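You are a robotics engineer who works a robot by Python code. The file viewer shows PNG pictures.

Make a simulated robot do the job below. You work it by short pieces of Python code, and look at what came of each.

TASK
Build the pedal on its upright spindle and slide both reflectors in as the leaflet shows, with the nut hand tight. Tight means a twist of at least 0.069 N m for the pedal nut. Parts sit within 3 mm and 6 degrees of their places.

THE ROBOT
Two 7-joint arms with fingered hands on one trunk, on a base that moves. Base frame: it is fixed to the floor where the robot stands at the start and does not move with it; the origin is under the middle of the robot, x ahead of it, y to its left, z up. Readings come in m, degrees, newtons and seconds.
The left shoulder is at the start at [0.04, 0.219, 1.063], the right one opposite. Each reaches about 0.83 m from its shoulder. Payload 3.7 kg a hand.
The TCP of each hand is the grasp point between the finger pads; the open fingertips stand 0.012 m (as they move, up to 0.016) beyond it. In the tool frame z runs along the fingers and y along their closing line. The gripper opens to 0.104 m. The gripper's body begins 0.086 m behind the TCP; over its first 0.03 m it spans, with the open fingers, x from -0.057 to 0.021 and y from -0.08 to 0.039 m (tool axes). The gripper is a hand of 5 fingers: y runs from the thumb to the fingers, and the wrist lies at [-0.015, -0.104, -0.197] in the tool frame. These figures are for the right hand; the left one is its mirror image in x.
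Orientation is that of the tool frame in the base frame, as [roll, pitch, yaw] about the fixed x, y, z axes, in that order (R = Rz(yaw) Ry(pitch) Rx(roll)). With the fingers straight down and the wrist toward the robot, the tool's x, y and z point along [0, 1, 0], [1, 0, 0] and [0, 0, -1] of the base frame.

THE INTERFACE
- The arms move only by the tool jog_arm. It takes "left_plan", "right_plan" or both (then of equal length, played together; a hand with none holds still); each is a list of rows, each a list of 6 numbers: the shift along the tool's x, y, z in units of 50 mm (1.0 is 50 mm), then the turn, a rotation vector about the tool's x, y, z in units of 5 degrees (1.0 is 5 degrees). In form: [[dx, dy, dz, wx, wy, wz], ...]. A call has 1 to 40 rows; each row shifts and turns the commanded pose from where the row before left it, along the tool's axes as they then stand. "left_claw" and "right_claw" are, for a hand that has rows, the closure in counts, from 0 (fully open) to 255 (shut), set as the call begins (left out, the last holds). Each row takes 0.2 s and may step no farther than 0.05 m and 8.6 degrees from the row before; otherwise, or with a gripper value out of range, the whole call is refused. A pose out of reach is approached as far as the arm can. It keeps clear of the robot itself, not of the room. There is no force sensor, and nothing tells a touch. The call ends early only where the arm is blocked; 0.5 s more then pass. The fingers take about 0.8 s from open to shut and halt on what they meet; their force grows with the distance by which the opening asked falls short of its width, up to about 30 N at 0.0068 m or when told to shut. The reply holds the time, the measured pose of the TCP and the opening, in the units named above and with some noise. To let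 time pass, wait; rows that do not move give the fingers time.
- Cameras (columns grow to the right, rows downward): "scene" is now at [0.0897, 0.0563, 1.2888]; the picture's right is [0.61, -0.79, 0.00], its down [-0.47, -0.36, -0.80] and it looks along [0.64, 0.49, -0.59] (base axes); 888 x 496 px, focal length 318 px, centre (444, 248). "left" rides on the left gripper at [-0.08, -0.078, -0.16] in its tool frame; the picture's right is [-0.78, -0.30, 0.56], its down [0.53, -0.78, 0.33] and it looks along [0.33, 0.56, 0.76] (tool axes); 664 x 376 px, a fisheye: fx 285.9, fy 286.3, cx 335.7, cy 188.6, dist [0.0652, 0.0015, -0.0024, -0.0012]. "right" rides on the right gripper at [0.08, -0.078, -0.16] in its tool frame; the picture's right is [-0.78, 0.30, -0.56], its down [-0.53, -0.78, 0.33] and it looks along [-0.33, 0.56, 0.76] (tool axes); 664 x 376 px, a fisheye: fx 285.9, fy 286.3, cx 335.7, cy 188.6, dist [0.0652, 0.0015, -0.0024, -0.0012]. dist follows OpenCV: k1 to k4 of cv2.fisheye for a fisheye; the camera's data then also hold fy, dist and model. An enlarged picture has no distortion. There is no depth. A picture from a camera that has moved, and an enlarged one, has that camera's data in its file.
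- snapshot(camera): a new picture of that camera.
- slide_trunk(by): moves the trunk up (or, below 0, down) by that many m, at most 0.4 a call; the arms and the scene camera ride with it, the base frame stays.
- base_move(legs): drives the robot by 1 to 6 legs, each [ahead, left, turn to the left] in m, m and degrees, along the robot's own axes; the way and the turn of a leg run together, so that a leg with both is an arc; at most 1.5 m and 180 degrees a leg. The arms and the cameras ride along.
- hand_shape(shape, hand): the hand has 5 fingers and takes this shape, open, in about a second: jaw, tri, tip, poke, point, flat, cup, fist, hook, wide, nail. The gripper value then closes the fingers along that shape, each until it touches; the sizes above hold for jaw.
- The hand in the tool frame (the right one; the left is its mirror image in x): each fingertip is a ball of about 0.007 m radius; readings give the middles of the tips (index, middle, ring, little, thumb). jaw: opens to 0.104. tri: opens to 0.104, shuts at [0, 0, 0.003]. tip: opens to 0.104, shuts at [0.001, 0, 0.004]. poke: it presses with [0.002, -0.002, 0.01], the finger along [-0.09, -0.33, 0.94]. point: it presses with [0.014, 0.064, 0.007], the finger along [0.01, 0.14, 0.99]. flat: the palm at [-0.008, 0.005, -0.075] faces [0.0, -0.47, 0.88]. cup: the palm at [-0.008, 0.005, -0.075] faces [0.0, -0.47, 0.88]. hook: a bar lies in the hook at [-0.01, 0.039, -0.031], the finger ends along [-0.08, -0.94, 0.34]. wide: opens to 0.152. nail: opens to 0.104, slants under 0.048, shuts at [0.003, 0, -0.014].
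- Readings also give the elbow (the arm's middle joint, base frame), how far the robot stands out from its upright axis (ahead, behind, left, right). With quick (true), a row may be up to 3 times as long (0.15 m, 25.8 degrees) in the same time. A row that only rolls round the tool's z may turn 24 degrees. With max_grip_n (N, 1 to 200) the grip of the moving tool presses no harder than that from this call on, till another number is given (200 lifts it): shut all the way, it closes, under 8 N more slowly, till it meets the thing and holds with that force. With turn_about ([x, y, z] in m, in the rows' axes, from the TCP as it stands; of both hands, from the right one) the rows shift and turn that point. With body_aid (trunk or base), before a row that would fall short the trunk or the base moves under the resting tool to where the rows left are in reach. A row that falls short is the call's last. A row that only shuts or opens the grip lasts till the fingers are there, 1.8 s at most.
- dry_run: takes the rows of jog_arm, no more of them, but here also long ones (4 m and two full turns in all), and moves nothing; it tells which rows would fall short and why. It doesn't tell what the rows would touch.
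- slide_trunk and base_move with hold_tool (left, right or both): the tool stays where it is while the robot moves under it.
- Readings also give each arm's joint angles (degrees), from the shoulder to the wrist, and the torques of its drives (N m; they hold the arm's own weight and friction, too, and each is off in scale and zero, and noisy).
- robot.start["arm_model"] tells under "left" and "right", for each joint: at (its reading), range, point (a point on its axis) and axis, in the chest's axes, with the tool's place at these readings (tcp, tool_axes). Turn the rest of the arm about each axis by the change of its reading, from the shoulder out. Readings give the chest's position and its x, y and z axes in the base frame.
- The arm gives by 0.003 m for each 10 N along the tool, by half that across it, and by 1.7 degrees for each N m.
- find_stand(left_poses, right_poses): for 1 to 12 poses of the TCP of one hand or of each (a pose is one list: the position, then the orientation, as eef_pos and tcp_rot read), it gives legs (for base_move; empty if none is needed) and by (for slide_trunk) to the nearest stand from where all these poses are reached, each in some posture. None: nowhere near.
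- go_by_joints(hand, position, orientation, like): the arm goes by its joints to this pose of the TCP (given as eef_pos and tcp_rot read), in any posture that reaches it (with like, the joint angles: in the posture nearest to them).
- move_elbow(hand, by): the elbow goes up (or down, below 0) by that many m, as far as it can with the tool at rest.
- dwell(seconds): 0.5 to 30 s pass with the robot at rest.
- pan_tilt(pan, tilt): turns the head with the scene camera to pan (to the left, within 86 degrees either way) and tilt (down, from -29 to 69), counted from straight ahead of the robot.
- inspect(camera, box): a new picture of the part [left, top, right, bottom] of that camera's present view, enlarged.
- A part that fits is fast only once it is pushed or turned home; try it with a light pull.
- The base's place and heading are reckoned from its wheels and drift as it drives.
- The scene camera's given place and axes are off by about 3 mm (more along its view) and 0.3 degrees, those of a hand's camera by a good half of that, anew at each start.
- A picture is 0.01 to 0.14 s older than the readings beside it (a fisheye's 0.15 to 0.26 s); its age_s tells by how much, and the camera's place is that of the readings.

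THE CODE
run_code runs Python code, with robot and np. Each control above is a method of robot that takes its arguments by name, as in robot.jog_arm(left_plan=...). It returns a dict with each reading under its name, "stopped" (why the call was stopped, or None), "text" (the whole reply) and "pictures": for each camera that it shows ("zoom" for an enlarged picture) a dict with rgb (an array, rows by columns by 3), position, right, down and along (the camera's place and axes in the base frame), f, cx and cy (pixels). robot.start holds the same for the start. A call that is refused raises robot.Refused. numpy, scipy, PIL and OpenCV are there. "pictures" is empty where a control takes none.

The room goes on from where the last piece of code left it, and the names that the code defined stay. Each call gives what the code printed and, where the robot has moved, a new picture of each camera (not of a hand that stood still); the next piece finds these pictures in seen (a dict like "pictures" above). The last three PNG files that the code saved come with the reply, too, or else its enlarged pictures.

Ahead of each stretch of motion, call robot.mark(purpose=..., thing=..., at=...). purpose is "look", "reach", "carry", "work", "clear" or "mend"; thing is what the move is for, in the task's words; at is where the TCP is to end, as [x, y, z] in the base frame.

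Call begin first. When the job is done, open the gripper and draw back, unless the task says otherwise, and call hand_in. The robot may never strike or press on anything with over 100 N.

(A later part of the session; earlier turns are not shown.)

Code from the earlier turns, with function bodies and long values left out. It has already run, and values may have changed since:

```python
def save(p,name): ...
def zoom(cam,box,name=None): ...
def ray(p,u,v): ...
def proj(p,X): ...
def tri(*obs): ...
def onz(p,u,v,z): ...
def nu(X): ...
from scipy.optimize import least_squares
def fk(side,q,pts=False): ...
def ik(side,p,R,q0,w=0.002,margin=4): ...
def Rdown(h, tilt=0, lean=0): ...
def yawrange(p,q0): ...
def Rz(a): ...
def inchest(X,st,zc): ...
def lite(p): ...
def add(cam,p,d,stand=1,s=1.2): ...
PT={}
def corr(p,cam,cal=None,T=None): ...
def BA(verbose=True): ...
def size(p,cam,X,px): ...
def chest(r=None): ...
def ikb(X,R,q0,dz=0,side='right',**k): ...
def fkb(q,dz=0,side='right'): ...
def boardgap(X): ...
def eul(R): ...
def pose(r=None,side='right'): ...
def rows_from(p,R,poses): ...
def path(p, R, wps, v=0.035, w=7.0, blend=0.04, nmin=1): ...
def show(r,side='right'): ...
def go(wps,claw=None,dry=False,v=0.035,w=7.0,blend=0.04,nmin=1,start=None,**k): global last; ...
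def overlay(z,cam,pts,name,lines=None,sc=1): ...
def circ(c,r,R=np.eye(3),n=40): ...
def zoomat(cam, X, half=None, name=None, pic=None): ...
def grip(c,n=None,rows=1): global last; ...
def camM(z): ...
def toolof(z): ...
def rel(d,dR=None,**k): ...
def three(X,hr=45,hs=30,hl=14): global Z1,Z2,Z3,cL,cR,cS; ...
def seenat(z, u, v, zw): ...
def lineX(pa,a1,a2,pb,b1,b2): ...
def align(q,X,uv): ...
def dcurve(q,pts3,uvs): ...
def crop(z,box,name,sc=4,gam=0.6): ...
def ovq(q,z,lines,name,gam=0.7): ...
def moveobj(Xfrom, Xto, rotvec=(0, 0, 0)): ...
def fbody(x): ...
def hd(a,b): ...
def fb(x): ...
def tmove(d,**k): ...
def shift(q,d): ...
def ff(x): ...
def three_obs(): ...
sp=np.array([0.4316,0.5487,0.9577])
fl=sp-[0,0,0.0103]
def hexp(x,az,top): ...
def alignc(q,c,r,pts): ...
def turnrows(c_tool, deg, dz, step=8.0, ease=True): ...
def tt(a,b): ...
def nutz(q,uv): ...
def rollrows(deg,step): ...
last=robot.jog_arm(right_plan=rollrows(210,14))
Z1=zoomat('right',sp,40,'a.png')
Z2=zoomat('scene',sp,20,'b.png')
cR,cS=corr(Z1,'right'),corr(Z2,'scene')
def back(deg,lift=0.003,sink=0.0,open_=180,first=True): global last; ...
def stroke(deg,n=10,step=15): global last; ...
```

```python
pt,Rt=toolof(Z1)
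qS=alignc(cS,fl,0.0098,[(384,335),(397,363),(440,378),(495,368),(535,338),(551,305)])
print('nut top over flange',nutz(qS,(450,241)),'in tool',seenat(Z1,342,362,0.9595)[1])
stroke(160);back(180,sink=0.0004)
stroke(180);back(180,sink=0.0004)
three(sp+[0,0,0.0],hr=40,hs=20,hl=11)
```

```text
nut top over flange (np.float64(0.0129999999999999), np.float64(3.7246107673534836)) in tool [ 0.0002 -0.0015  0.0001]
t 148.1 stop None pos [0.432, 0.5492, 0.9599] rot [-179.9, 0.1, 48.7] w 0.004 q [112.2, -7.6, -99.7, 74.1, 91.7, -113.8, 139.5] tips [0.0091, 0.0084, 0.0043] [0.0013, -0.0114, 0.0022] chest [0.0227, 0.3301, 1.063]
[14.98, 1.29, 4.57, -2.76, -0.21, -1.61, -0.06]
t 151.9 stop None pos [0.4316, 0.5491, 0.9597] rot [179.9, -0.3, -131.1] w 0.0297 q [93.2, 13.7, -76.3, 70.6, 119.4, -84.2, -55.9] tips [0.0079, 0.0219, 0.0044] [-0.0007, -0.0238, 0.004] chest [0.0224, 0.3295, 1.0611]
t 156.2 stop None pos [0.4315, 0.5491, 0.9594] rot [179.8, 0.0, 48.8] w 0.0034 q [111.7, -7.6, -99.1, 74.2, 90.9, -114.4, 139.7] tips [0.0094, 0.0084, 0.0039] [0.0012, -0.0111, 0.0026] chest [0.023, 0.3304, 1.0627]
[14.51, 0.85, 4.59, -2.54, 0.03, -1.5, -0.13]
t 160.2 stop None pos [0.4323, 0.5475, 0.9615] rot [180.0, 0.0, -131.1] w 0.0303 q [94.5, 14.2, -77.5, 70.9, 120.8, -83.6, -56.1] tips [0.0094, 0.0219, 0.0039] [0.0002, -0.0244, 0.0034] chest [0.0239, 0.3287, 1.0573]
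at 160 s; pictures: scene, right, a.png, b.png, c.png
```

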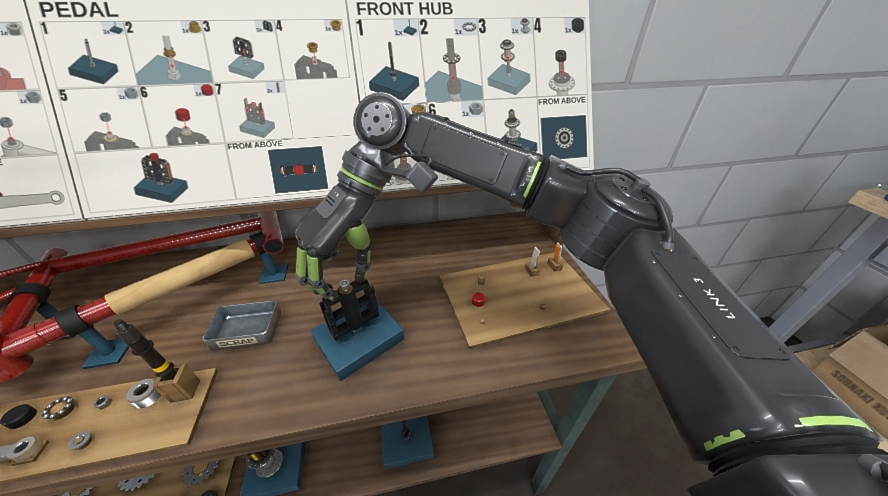

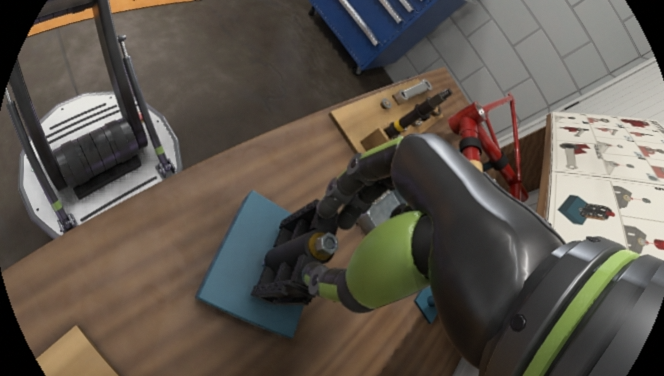

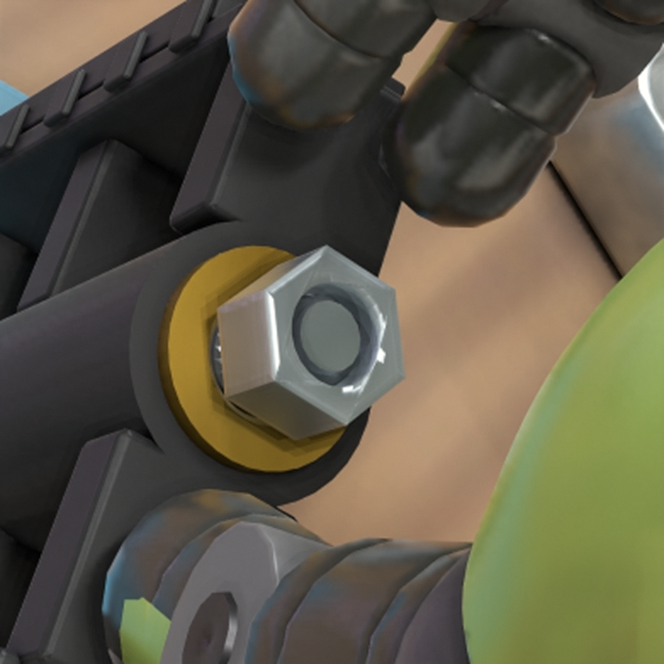

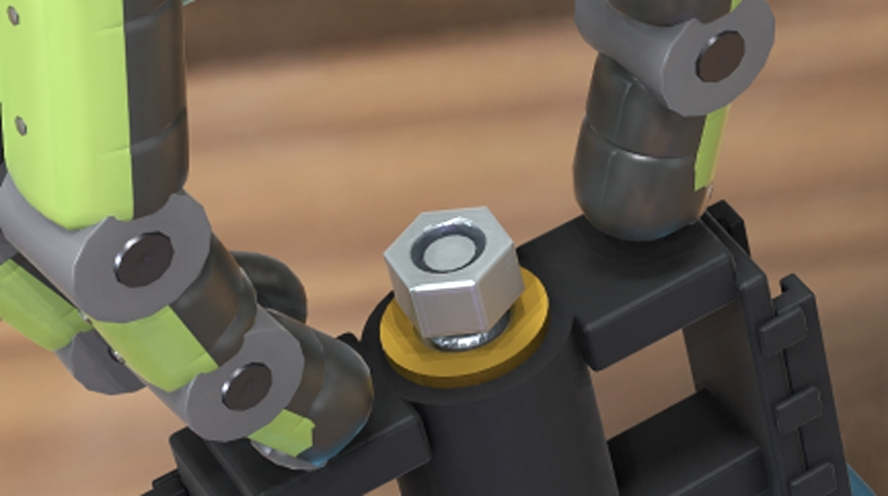

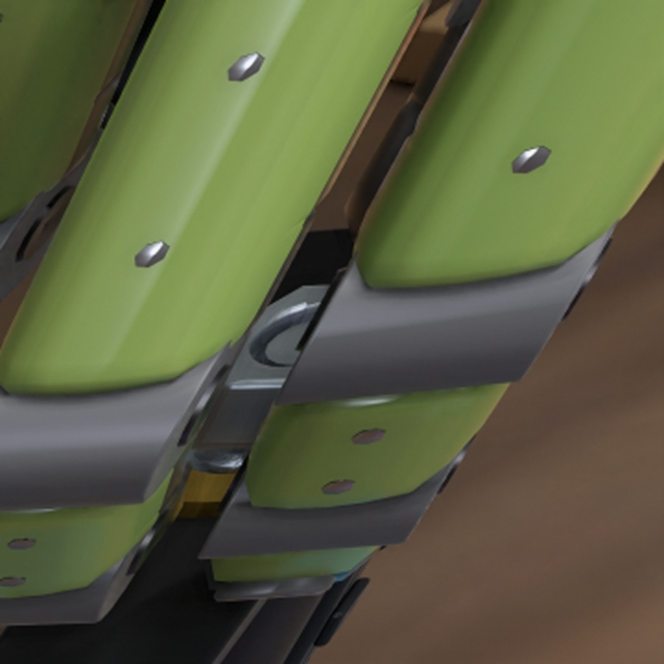

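```python
print('in tool',seenat(Z1,338,335,0.9587)[1],toolof(Z1)[0])
stroke(170);back(180,sink=0.0004)
stroke(180);back(180,sink=0.0004)
stroke(180);back(180,sink=0.0003)
three(sp+[0,0,0.0],hr=40,hs=20,hl=11)
```

```text
in tool [-0.0006 -0.0015  0.0008] [0.4309 0.5479 0.9595]
t 164.3 stop None pos [0.4328, 0.5493, 0.9591] rot [179.7, -0.1, 58.5] w 0.0044 q [115.4, -5.4, -101.1, 79.8, 90.8, -108.6, 133.1] tips [0.0092, 0.0077, 0.0038] [0.0003, -0.0109, 0.0034] chest [0.0224, 0.3312, 1.0575]
[14.84, 1.16, 4.69, -2.82, 0.09, -1.64, -0.17]
t 168.1 stop None pos [0.4309, 0.548, 0.9602] rot [179.9, -0.1, -120.8] w 0.0322 q [93.3, 10.4, -75.6, 64.8, 121.4, -91.1, -66.3] tips [0.0098, 0.0217, 0.0037] [-0.0002, -0.0235, 0.0025] chest [0.0214, 0.3286, 1.059]
t 172.4 stop None pos [0.4319, 0.5489, 0.959] rot [-180.0, 0.1, 58.3] w 0.0035 q [114.5, -5.2, -99.9, 79.4, 89.9, -109.6, 132.8] tips [0.0102, 0.0069, 0.0037] [0.0003, -0.0112, 0.0034] chest [0.0226, 0.3292, 1.0553]
[13.9, 0.56, 4.73, -2.35, 0.21, -1.16, -0.11]
t 176.3 stop None pos [0.431, 0.5486, 0.9589] rot [-179.9, -0.1, -120.9] w 0.0298 q [93.4, 10.3, -76.5, 64.7, 121.7, -90.5, -66.5] tips [0.0091, 0.0225, 0.0046] [0.0004, -0.0227, 0.0033] chest [0.0214, 0.3284, 1.0617]
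t 180.4 stop None pos [0.4322, 0.549, 0.9583] rot [179.9, 0.0, 58.7] w 0.0052 q [112.5, -4.9, -98.9, 80.2, 87.9, -110.4, 133.5] tips [0.0091, 0.0083, 0.0043] [0.0001, -0.012, 0.0025] chest [0.0219, 0.3304, 1.0628]
[14.04, 1.1, 4.51, -2.44, 0.0, -1.45, -0.08]
t 184.2 stop None pos [0.4317, 0.5481, 0.9579] rot [179.6, -0.3, -121.0] w 0.0319 q [94.6, 10.6, -78.0, 64.3, 123.8, -90.1, -67.1] tips [0.0087, 0.0225, 0.0038] [0.0002, -0.0222, 0.0029] chest [0.0224, 0.3286, 1.0576]
at 184 s; pictures: scene, right, a.png, b.png, c.png
```

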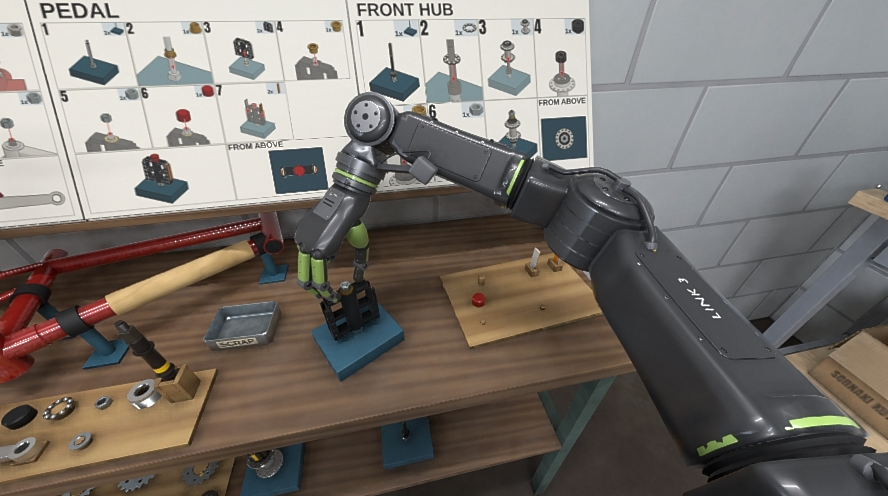

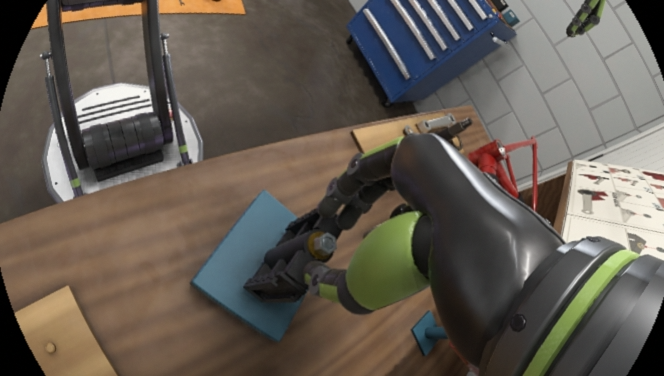

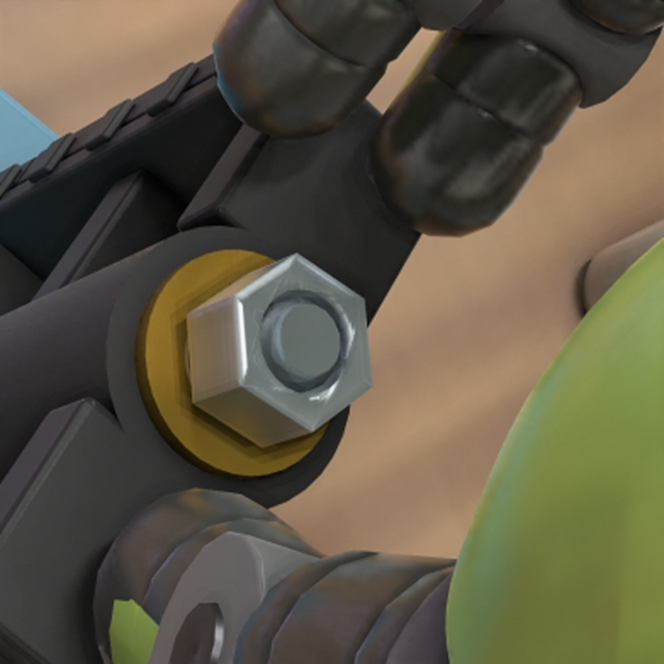

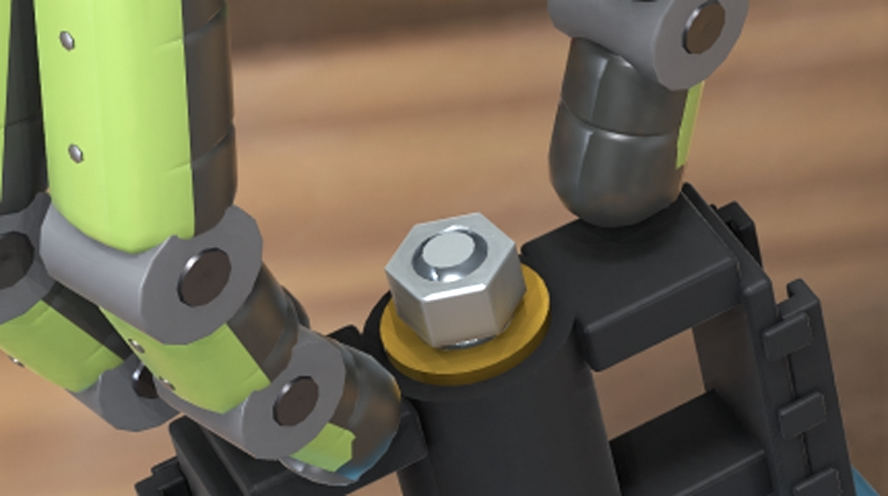

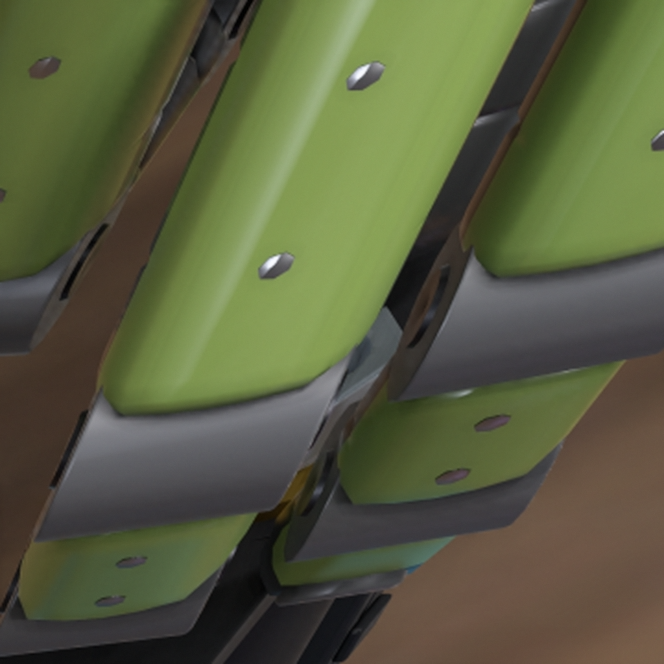

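```python
print('in tool',seenat(Z1,304,342,0.9570)[1],toolof(Z1)[0])
stroke(180);Za=zoomat('right',sp,40,'c.png');back(180,sink=0.0)
stroke(180);Zb=zoomat('right',sp,40);back(180,sink=0.0)
three(sp+[0,0,0.0],hr=40,hs=20,hl=11);save(Zb,'c.png')
```

```text
in tool [ 0.0002 -0.0015  0.0022] [0.4315 0.5466 0.9592]
t 188.3 stop None pos [0.4322, 0.5479, 0.9581] rot [179.6, 0.2, 58.4] w 0.005 q [114.4, -5.5, -100.8, 79.5, 90.0, -109.3, 133.2] tips [0.0101, 0.0063, 0.0033] [0.0001, -0.012, 0.003] chest [0.0232, 0.33, 1.0593]
[13.88, 0.28, 5.15, -2.61, 0.14, -0.86, -0.13]
t 192.2 stop None pos [0.4315, 0.5484, 0.9588] rot [180.0, 0.1, -121.0] w 0.031 q [95.4, 10.4, -78.0, 64.2, 124.0, -90.1, -67.0] tips [0.0087, 0.0231, 0.0042] [0.0002, -0.0231, 0.0022] chest [0.0229, 0.3292, 1.052]
t 196.2 stop None pos [0.4328, 0.549, 0.9633] rot [179.7, -0.6, 58.6] w 0.0028 q [116.2, -5.2, -100.9, 79.5, 91.1, -108.5, 132.6] tips [0.0088, 0.0006, 0.0029] [-0.0001, -0.005, 0.0011] chest [0.0219, 0.3308, 1.0533]
[9.47, 0.19, 2.31, -1.71, 0.93, -1.24, -0.21]
t 199.9 stop None pos [0.4321, 0.5484, 0.9584] rot [-179.9, -0.1, -120.9] w 0.0303 q [93.3, 10.0, -74.5, 64.3, 120.7, -91.9, -65.7] tips [0.0096, 0.0221, 0.0037] [0.0002, -0.0222, 0.0034] chest [0.0223, 0.3297, 1.0522]
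at 200 s; pictures: scene, a.png, b.png, c.png
```

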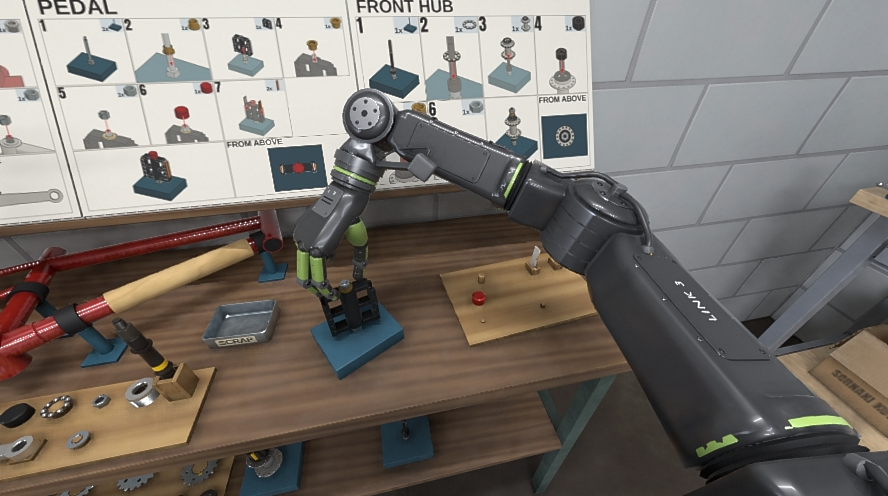

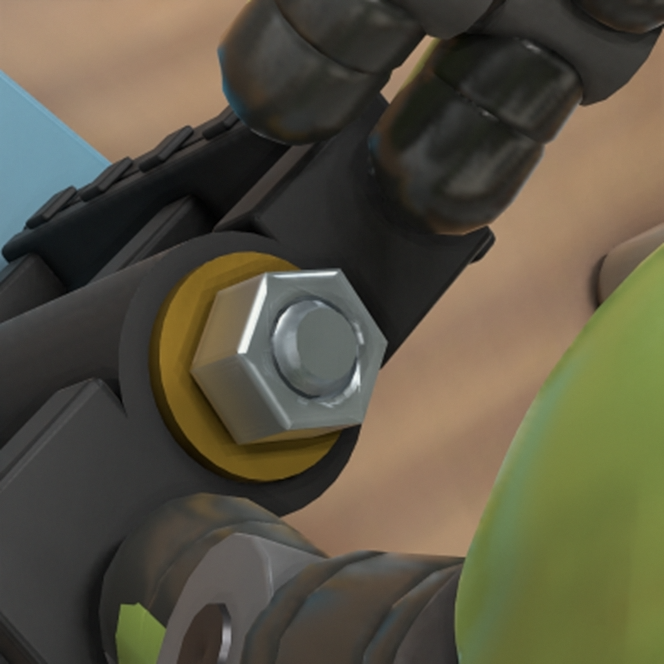

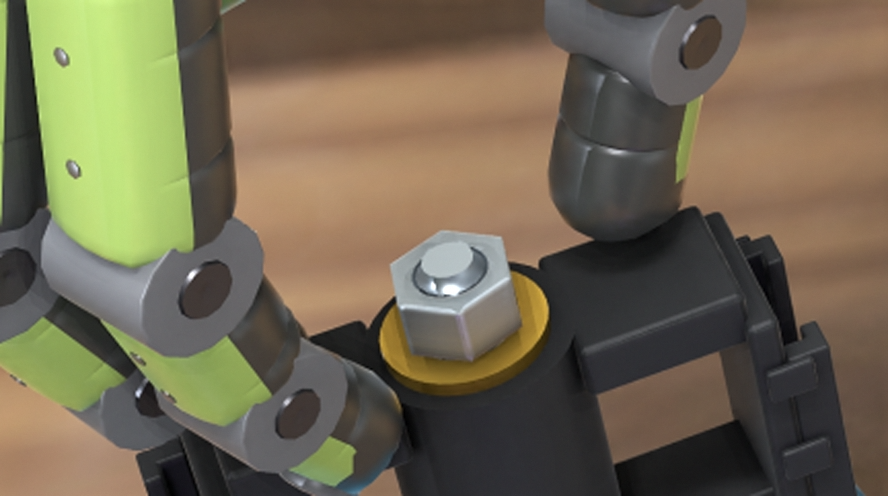

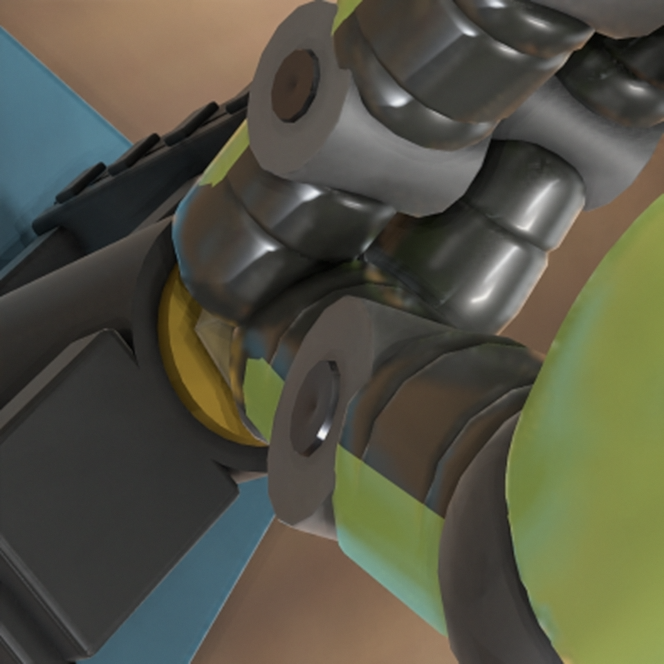

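```python
K=zoomat('scene',fl+[0,0,0.004],11,'a.png');K2=zoomat('right',fl+[0,0,0.004],24,'b.png')
print(K['f'],K2['f'])
Kb=zoomat('scene',fl-[0,0,0.06],55,'c.png')
```

```text
5089.8 2477.0
at 200 s; pictures: a.png, b.png, c.png
```

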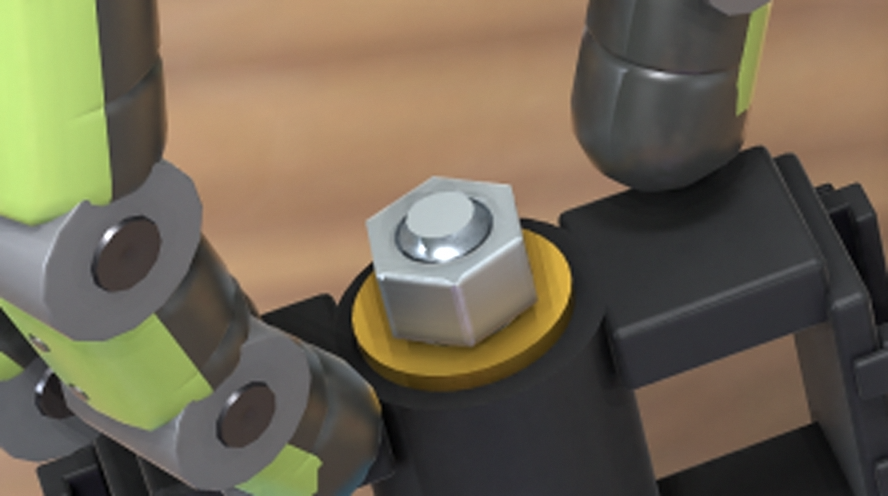

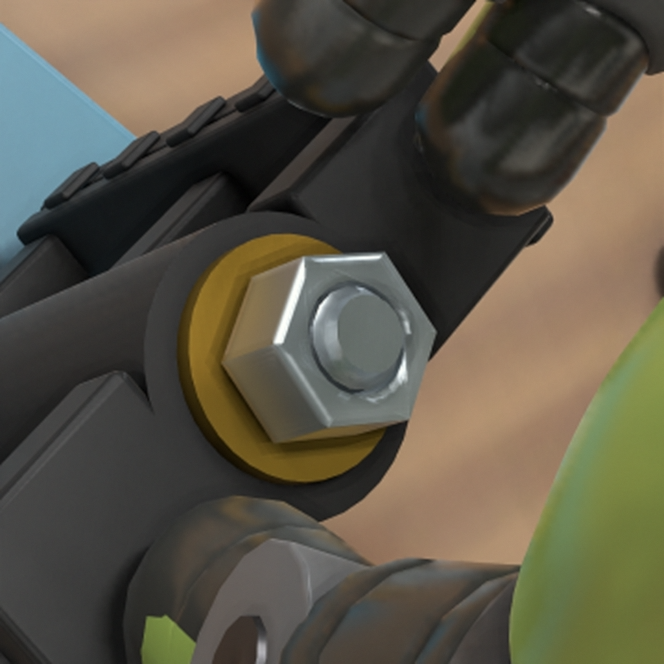

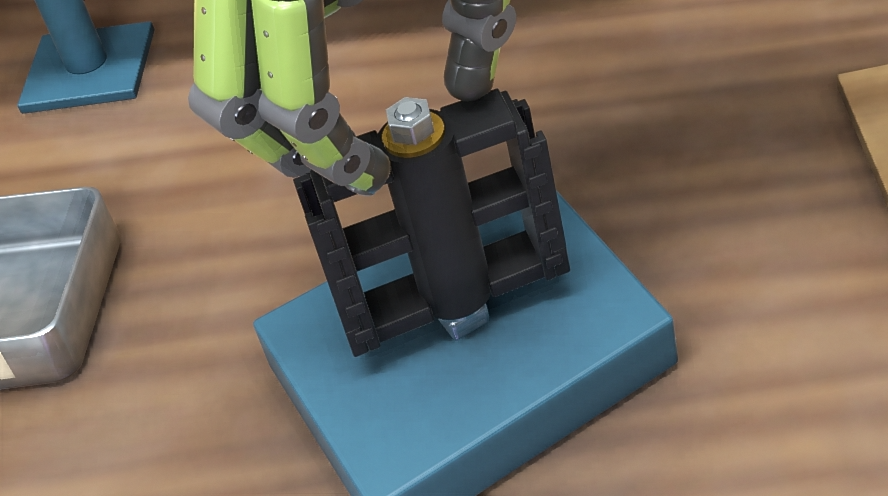

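```python
qS=align(corr(K,'scene'),sp,(439,214));qR=align(corr(K2,'right'),sp,(370,331))
def hexq(x,k,top):
    a=np.radians(x[0]*1000+60*k);return np.array([sp[0]+x[5]+0.0075*np.cos(a),sp[1]+x[6]+0.0075*np.sin(a),x[2] if top else x[1]])
# corner 0 faces the scene camera
obS=[(0,1,458,288),(0,0,470,349),(-1,1,378,282),(-1,0,393,340),(1,1,522,236),(1,0,538,300),(2,1,512,184),(3,1,433,175),(4,1,366,221)]
def ff(x):
    f=np.array([x[3]+sp[0],x[7]+sp[1],x[4]])
    return np.r_[np.concatenate([proj(qS,hexq(x,k,t))-[u,v] for k,t,u,v in obS]),
      dcurve(qS,circ(f,0.0098),[(352,310),(365,350),(410,375),(470,371),(530,342),(565,300),(571,275),(555,240)]),
      dcurve(qR,circ(f,0.0098),[(188,345),(195,290),(225,248),(275,233),(205,410),(250,462),(310,481),(360,462)]),
      proj(qR,hexq(x,1,0))-[222,360],proj(qR,hexq(x,2,0))-[275,443],proj(qR,hexq(x,0,0))-[252,277],proj(qR,hexq(x,4,1))-[438,335]]
s=least_squares(ff,[0.21,0.948,0.956,0,0.9474,0,0,0],x_scale=0.001);x=s.x
print('corner az',x[0]*1000,'bottom',x[1],'top',x[2],'flange',x[4],'gap',(x[1]-x[4])*1000,x[[3,7,5,6]]*1000,s.fun.round(0))
LL=[[hexq(x,k,t) for k in range(7)] for t in (0,1)]+[circ([x[3]+sp[0],x[7]+sp[1],x[4]],0.0098)]
ovq(qS,K,LL,'a.png',1);ovq(qR,K2,LL,'b.png',1)
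q=corr(Kb,'scene');print('body heading',hd(onz(q,569,271,0.8641),onz(q,355,356,0.8641))-90,proj(q,PT['blkBL']),proj(q,PT['blkFR']))
```

```text
corner az 210.5661897011995 bottom 0.9476027930961495 top 0.9554701236559239 flange 0.9472785022555534 gap 0.3242908405960421 [-0.2004 -0.2735  0.1333  0.0552] [-3. -3.  1. -2. -2. -6.  0. -2.  0.  3. -0.  1. -2.  2.  0.  2. -0.  1.  1.  1.  3.  0. -3. -3. -0.  3.  0.  4.  5. -1. -0.  0.  3.  3. -1.  3. -1. -0. -1.
  1. -4. -3.]
body heading 38.060714566851914 [254.5388 322.6063] [671.4219 318.4365]
at 200 s; pictures: a.png, b.png
```

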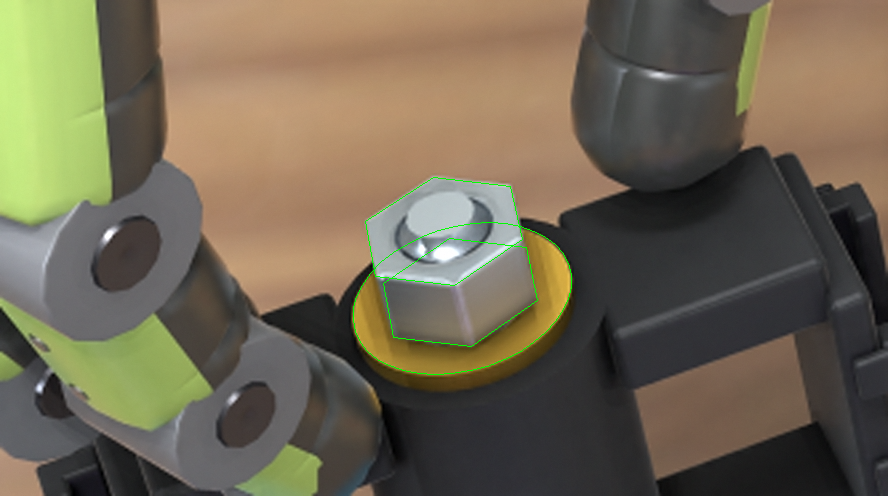

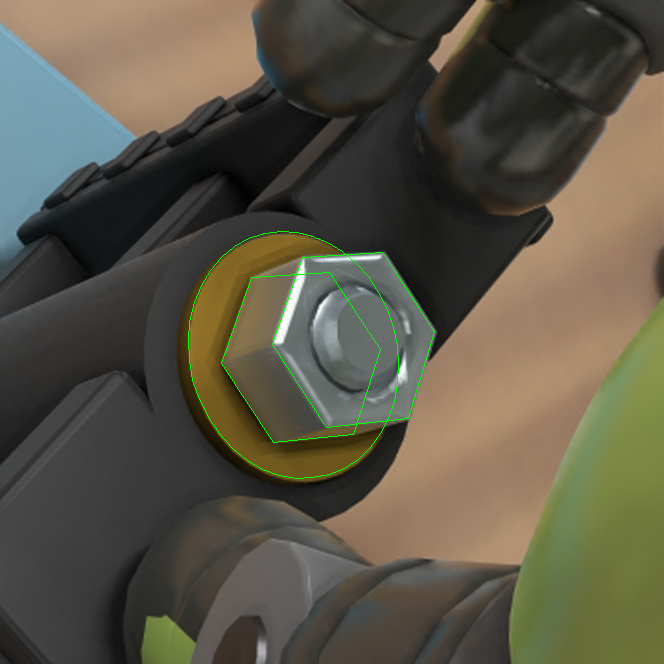

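```python
p,R=pose();print(hd(np.zeros(3),R[:,1]))
h=hd(np.zeros(3),R[:,1])
rows=[[0,0,-0.06,0,0,0]]+rollrows(h-62,20)+[[0,0.01,0.075,0,0,0]]
last=robot.jog_arm(right_plan=rows,right_claw=195);show(last)
three(sp+[0,0,-0.004],hr=40,hs=20,hl=11)
pt,Rt=toolof(Z1);print(pt,last['right_fingertips'],last['right_joint torques'])
```

```text
149.1001745330138
t 201.9 stop None pos [0.4317, 0.5488, 0.9585] rot [-179.9, -0.1, 151.6] w 0.0247 q [110.4, 22.7, -94.5, 103.7, 82.2, -62.5, 49.0] tips [0.009, 0.0187, 0.0043] [0.0003, -0.02, 0.0034] chest [0.0223, 0.3281, 1.0512]
[0.4316 0.5479 0.9586] [[0.009, 0.0187, 0.0043], [-0.0088, 0.0193, 0.0034], [-0.0253, -0.0069, -0.0546], [-0.0364, -0.0074, -0.061], [0.0003, -0.02, 0.0034]] [14.7, -1.57, 6.39, -2.45, -0.55, 0.35, 0.06]
at 202 s; pictures: scene, right, a.png, b.png, c.png
```

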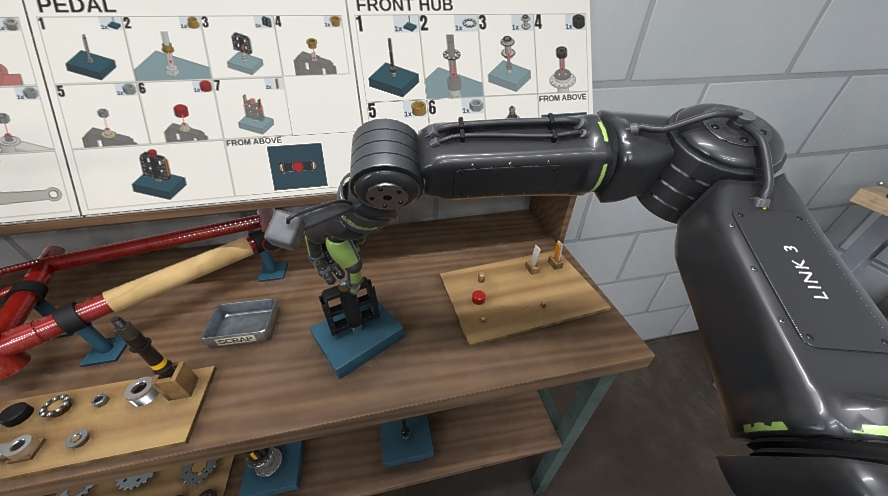

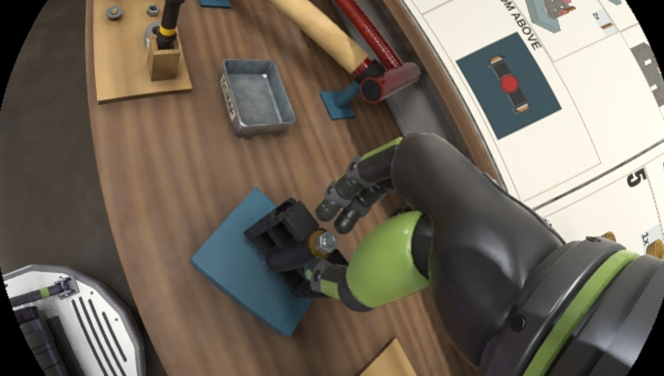

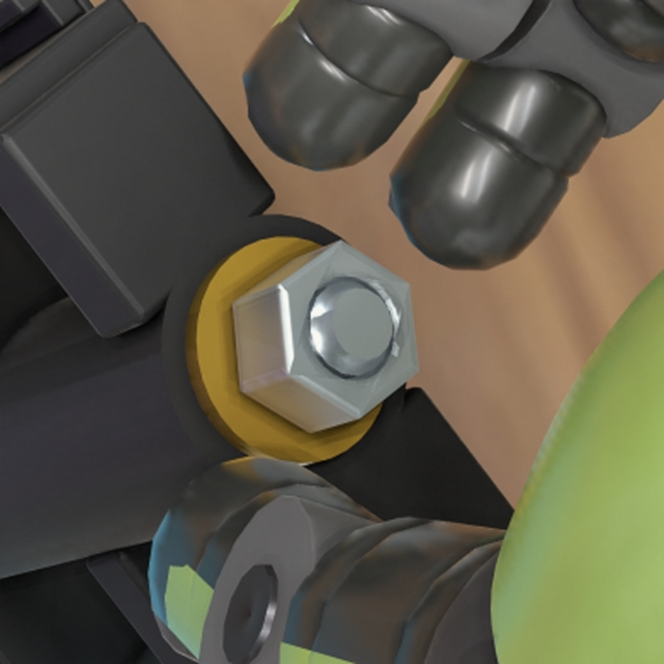

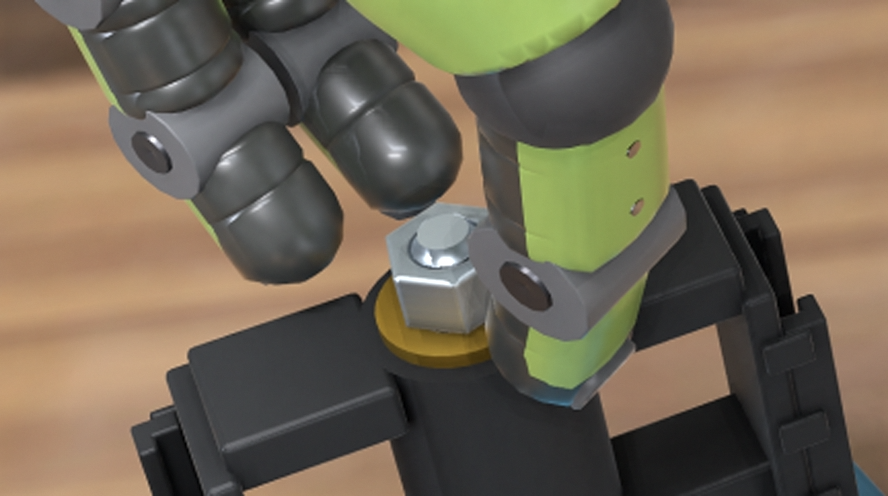

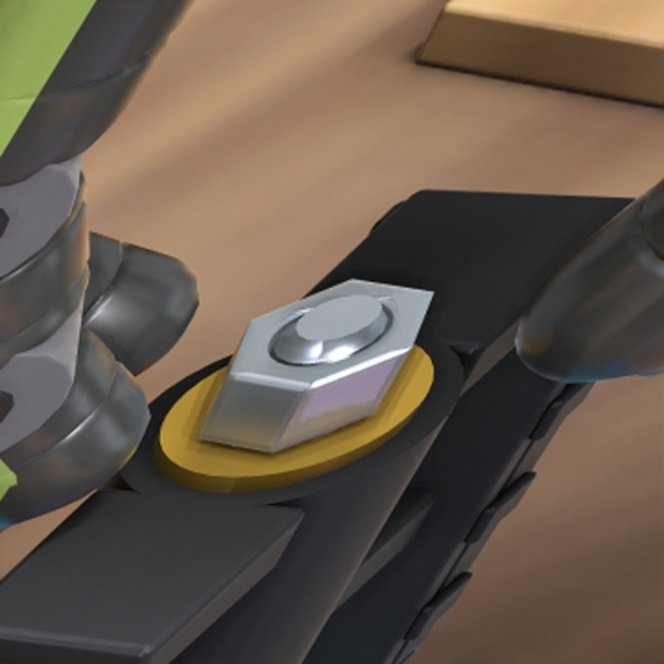

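```python
X,t=seenat(Z1,364,329,sp[2]);print(t)
last=robot.jog_arm(right_plan=[[float(t[0]-0.0003)/0.05,float(t[1]+0.0007)/0.05,0.045,0,0,0]]);show(last);print(last['right_joint torques'])
grip(255,20);print(last['right_fingertips'],last['right_joint torques'])
three(sp+[0,0,-0.004],hr=40,hs=20,hl=11)
```

```text
[-0.0004 -0.0003  0.0009]
t 202.4 stop None pos [0.4329, 0.5484, 0.9554] rot [-179.8, 0.0, 151.6] w 0.0247 q [110.1, 22.8, -94.7, 103.8, 81.9, -62.3, 48.8] tips [0.009, 0.0187, 0.0043] [0.0003, -0.02, 0.0034] chest [0.0223, 0.3282, 1.0512]
[13.87, -0.81, 6.37, -2.38, -0.47, 0.54, 0.04]
t 204.3 stop None pos [0.4334, 0.549, 0.9565] rot [179.8, 0.0, 151.6] w 0.0095 q [110.1, 22.9, -94.6, 104.0, 81.5, -62.1, 49.2] tips [0.0076, 0.011, 0.0036] [0.0001, -0.0116, 0.002] chest [0.0208, 0.3285, 1.0508]
[[0.0076, 0.011, 0.0036], [-0.0066, 0.013, 0.0051], [-0.0243, -0.0063, -0.063], [-0.0363, -0.0075, -0.0689], [0.0001, -0.0116, 0.002]] [14.18, -0.16, 5.99, -2.01, -0.19, -0.11, -0.06]
at 204 s; pictures: scene, right, a.png, b.png, c.png
```

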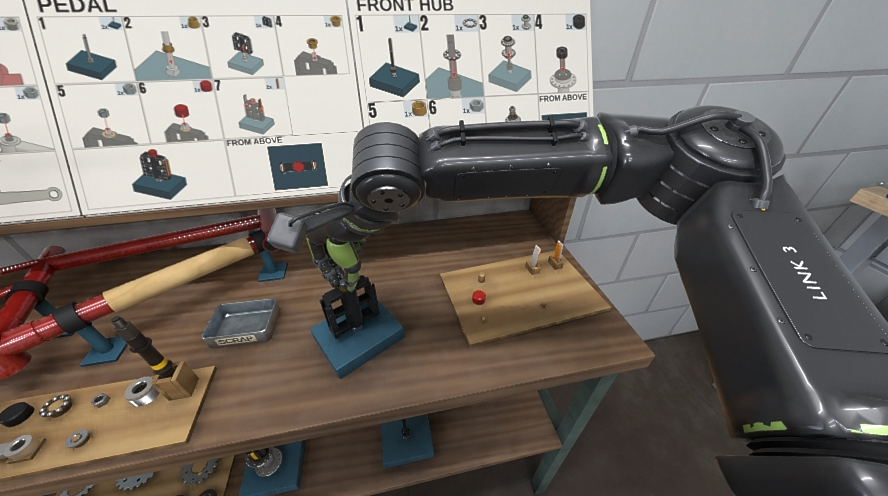

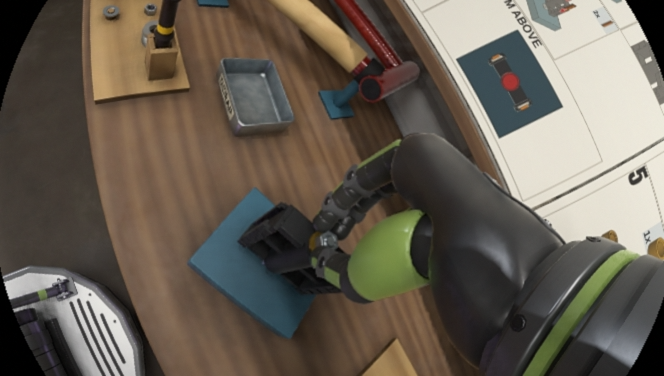

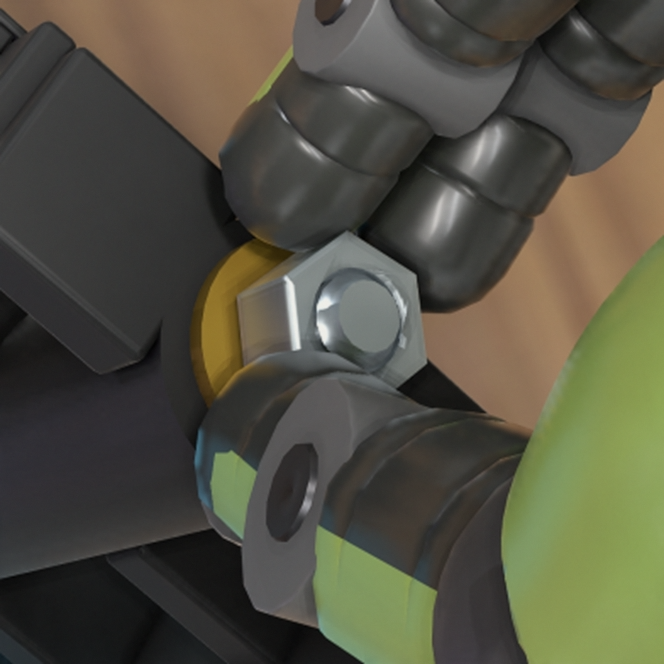

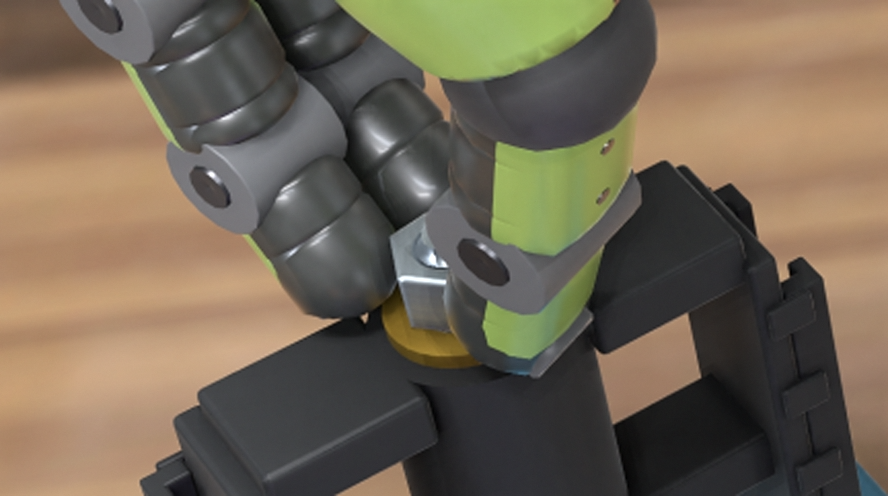

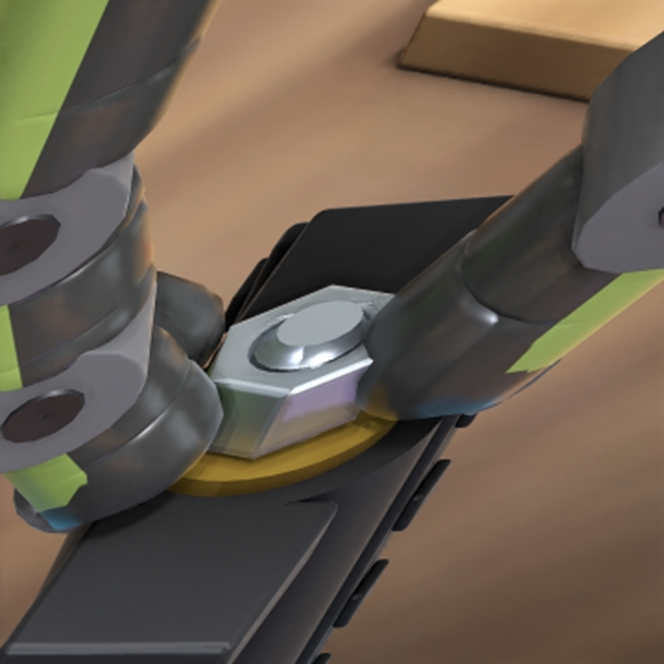

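```python
last=robot.jog_arm(right_plan=rollrows(15,5));show(last);print(last['right_fingertips'],last['right_joint torques'])
three(sp+[0,0,-0.004],hr=40,hs=20,hl=11)
```

```text
t 205.6 stop None pos [0.4325, 0.5479, 0.955] rot [179.9, 0.3, 136.9] w 0.0093 q [112.6, 19.4, -96.3, 105.1, 76.7, -69.4, 67.7] tips [0.0091, 0.0093, 0.0031] [-0.0019, -0.0106, 0.0013] chest [0.0206, 0.3281, 1.0508]
[[0.0091, 0.0093, 0.0031], [-0.0092, 0.0119, 0.0049], [-0.0249, -0.0034, -0.0665], [-0.0363, -0.0057, -0.0713], [-0.0019, -0.0106, 0.0013]] [14.18, -1.19, 5.8, -3.02, -0.42, 0.01, 0.0]
at 206 s; pictures: scene, right, a.png, b.png, c.png
```

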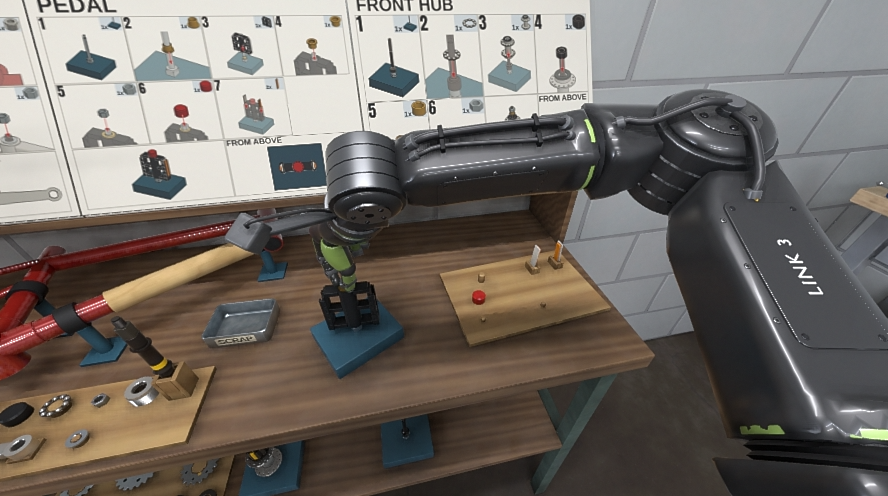

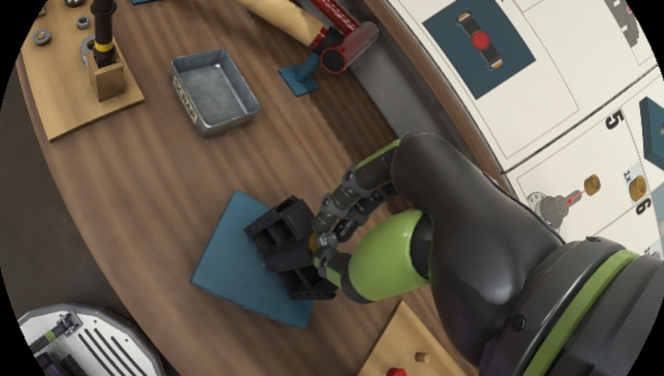

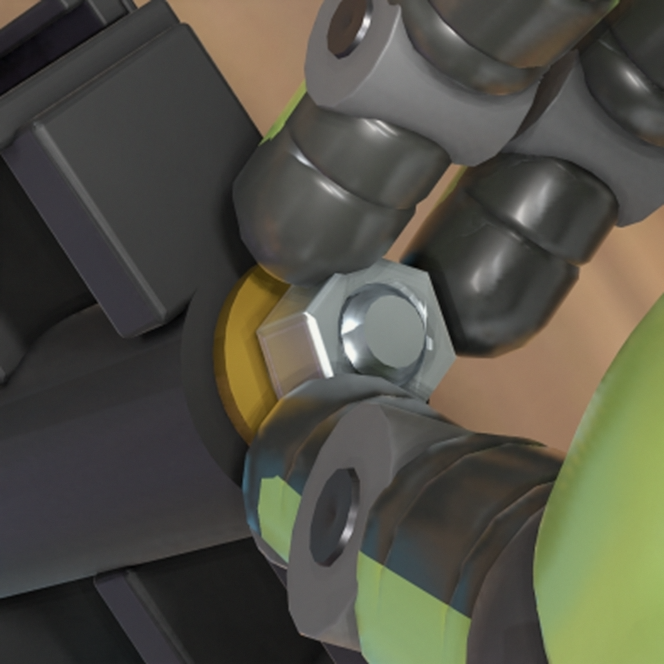

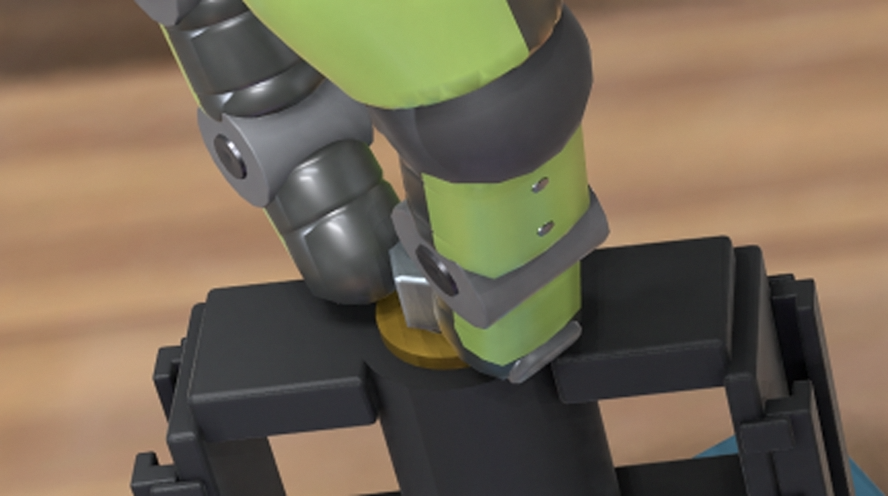

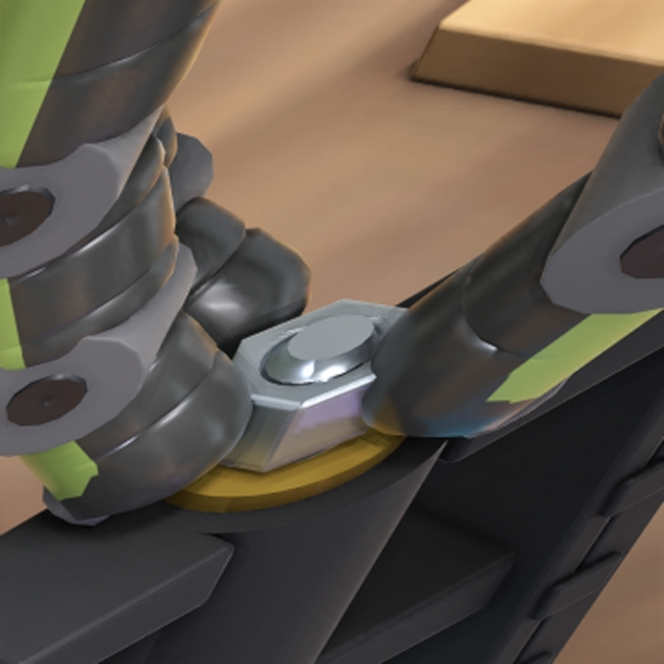

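```python
last=robot.jog_arm(right_plan=rollrows(15,5),max_grip_n=28);show(last);print(last['right_fingertips'],last['right_joint torques'])
three(sp+[0,0,-0.004],hr=40,hs=20,hl=11)
```

```text
t 207.0 stop None pos [0.4346, 0.5468, 0.9566] rot [179.6, 0.2, 121.6] w 0.0083 q [114.9, 15.0, -98.3, 104.2, 75.5, -77.1, 84.4] tips [0.0087, 0.0092, 0.0027] [-0.0029, -0.0097, 0.0017] chest [0.0223, 0.3269, 1.0524]
[[0.0087, 0.0092, 0.0027], [-0.0111, 0.0103, 0.005], [-0.0249, -0.0034, -0.0665], [-0.0363, -0.0057, -0.0713], [-0.0029, -0.0097, 0.0017]] [14.07, -1.18, 7.09, -2.87, -0.66, 0.93, 0.18]
at 207 s; pictures: scene, right, a.png, b.png, c.png
```

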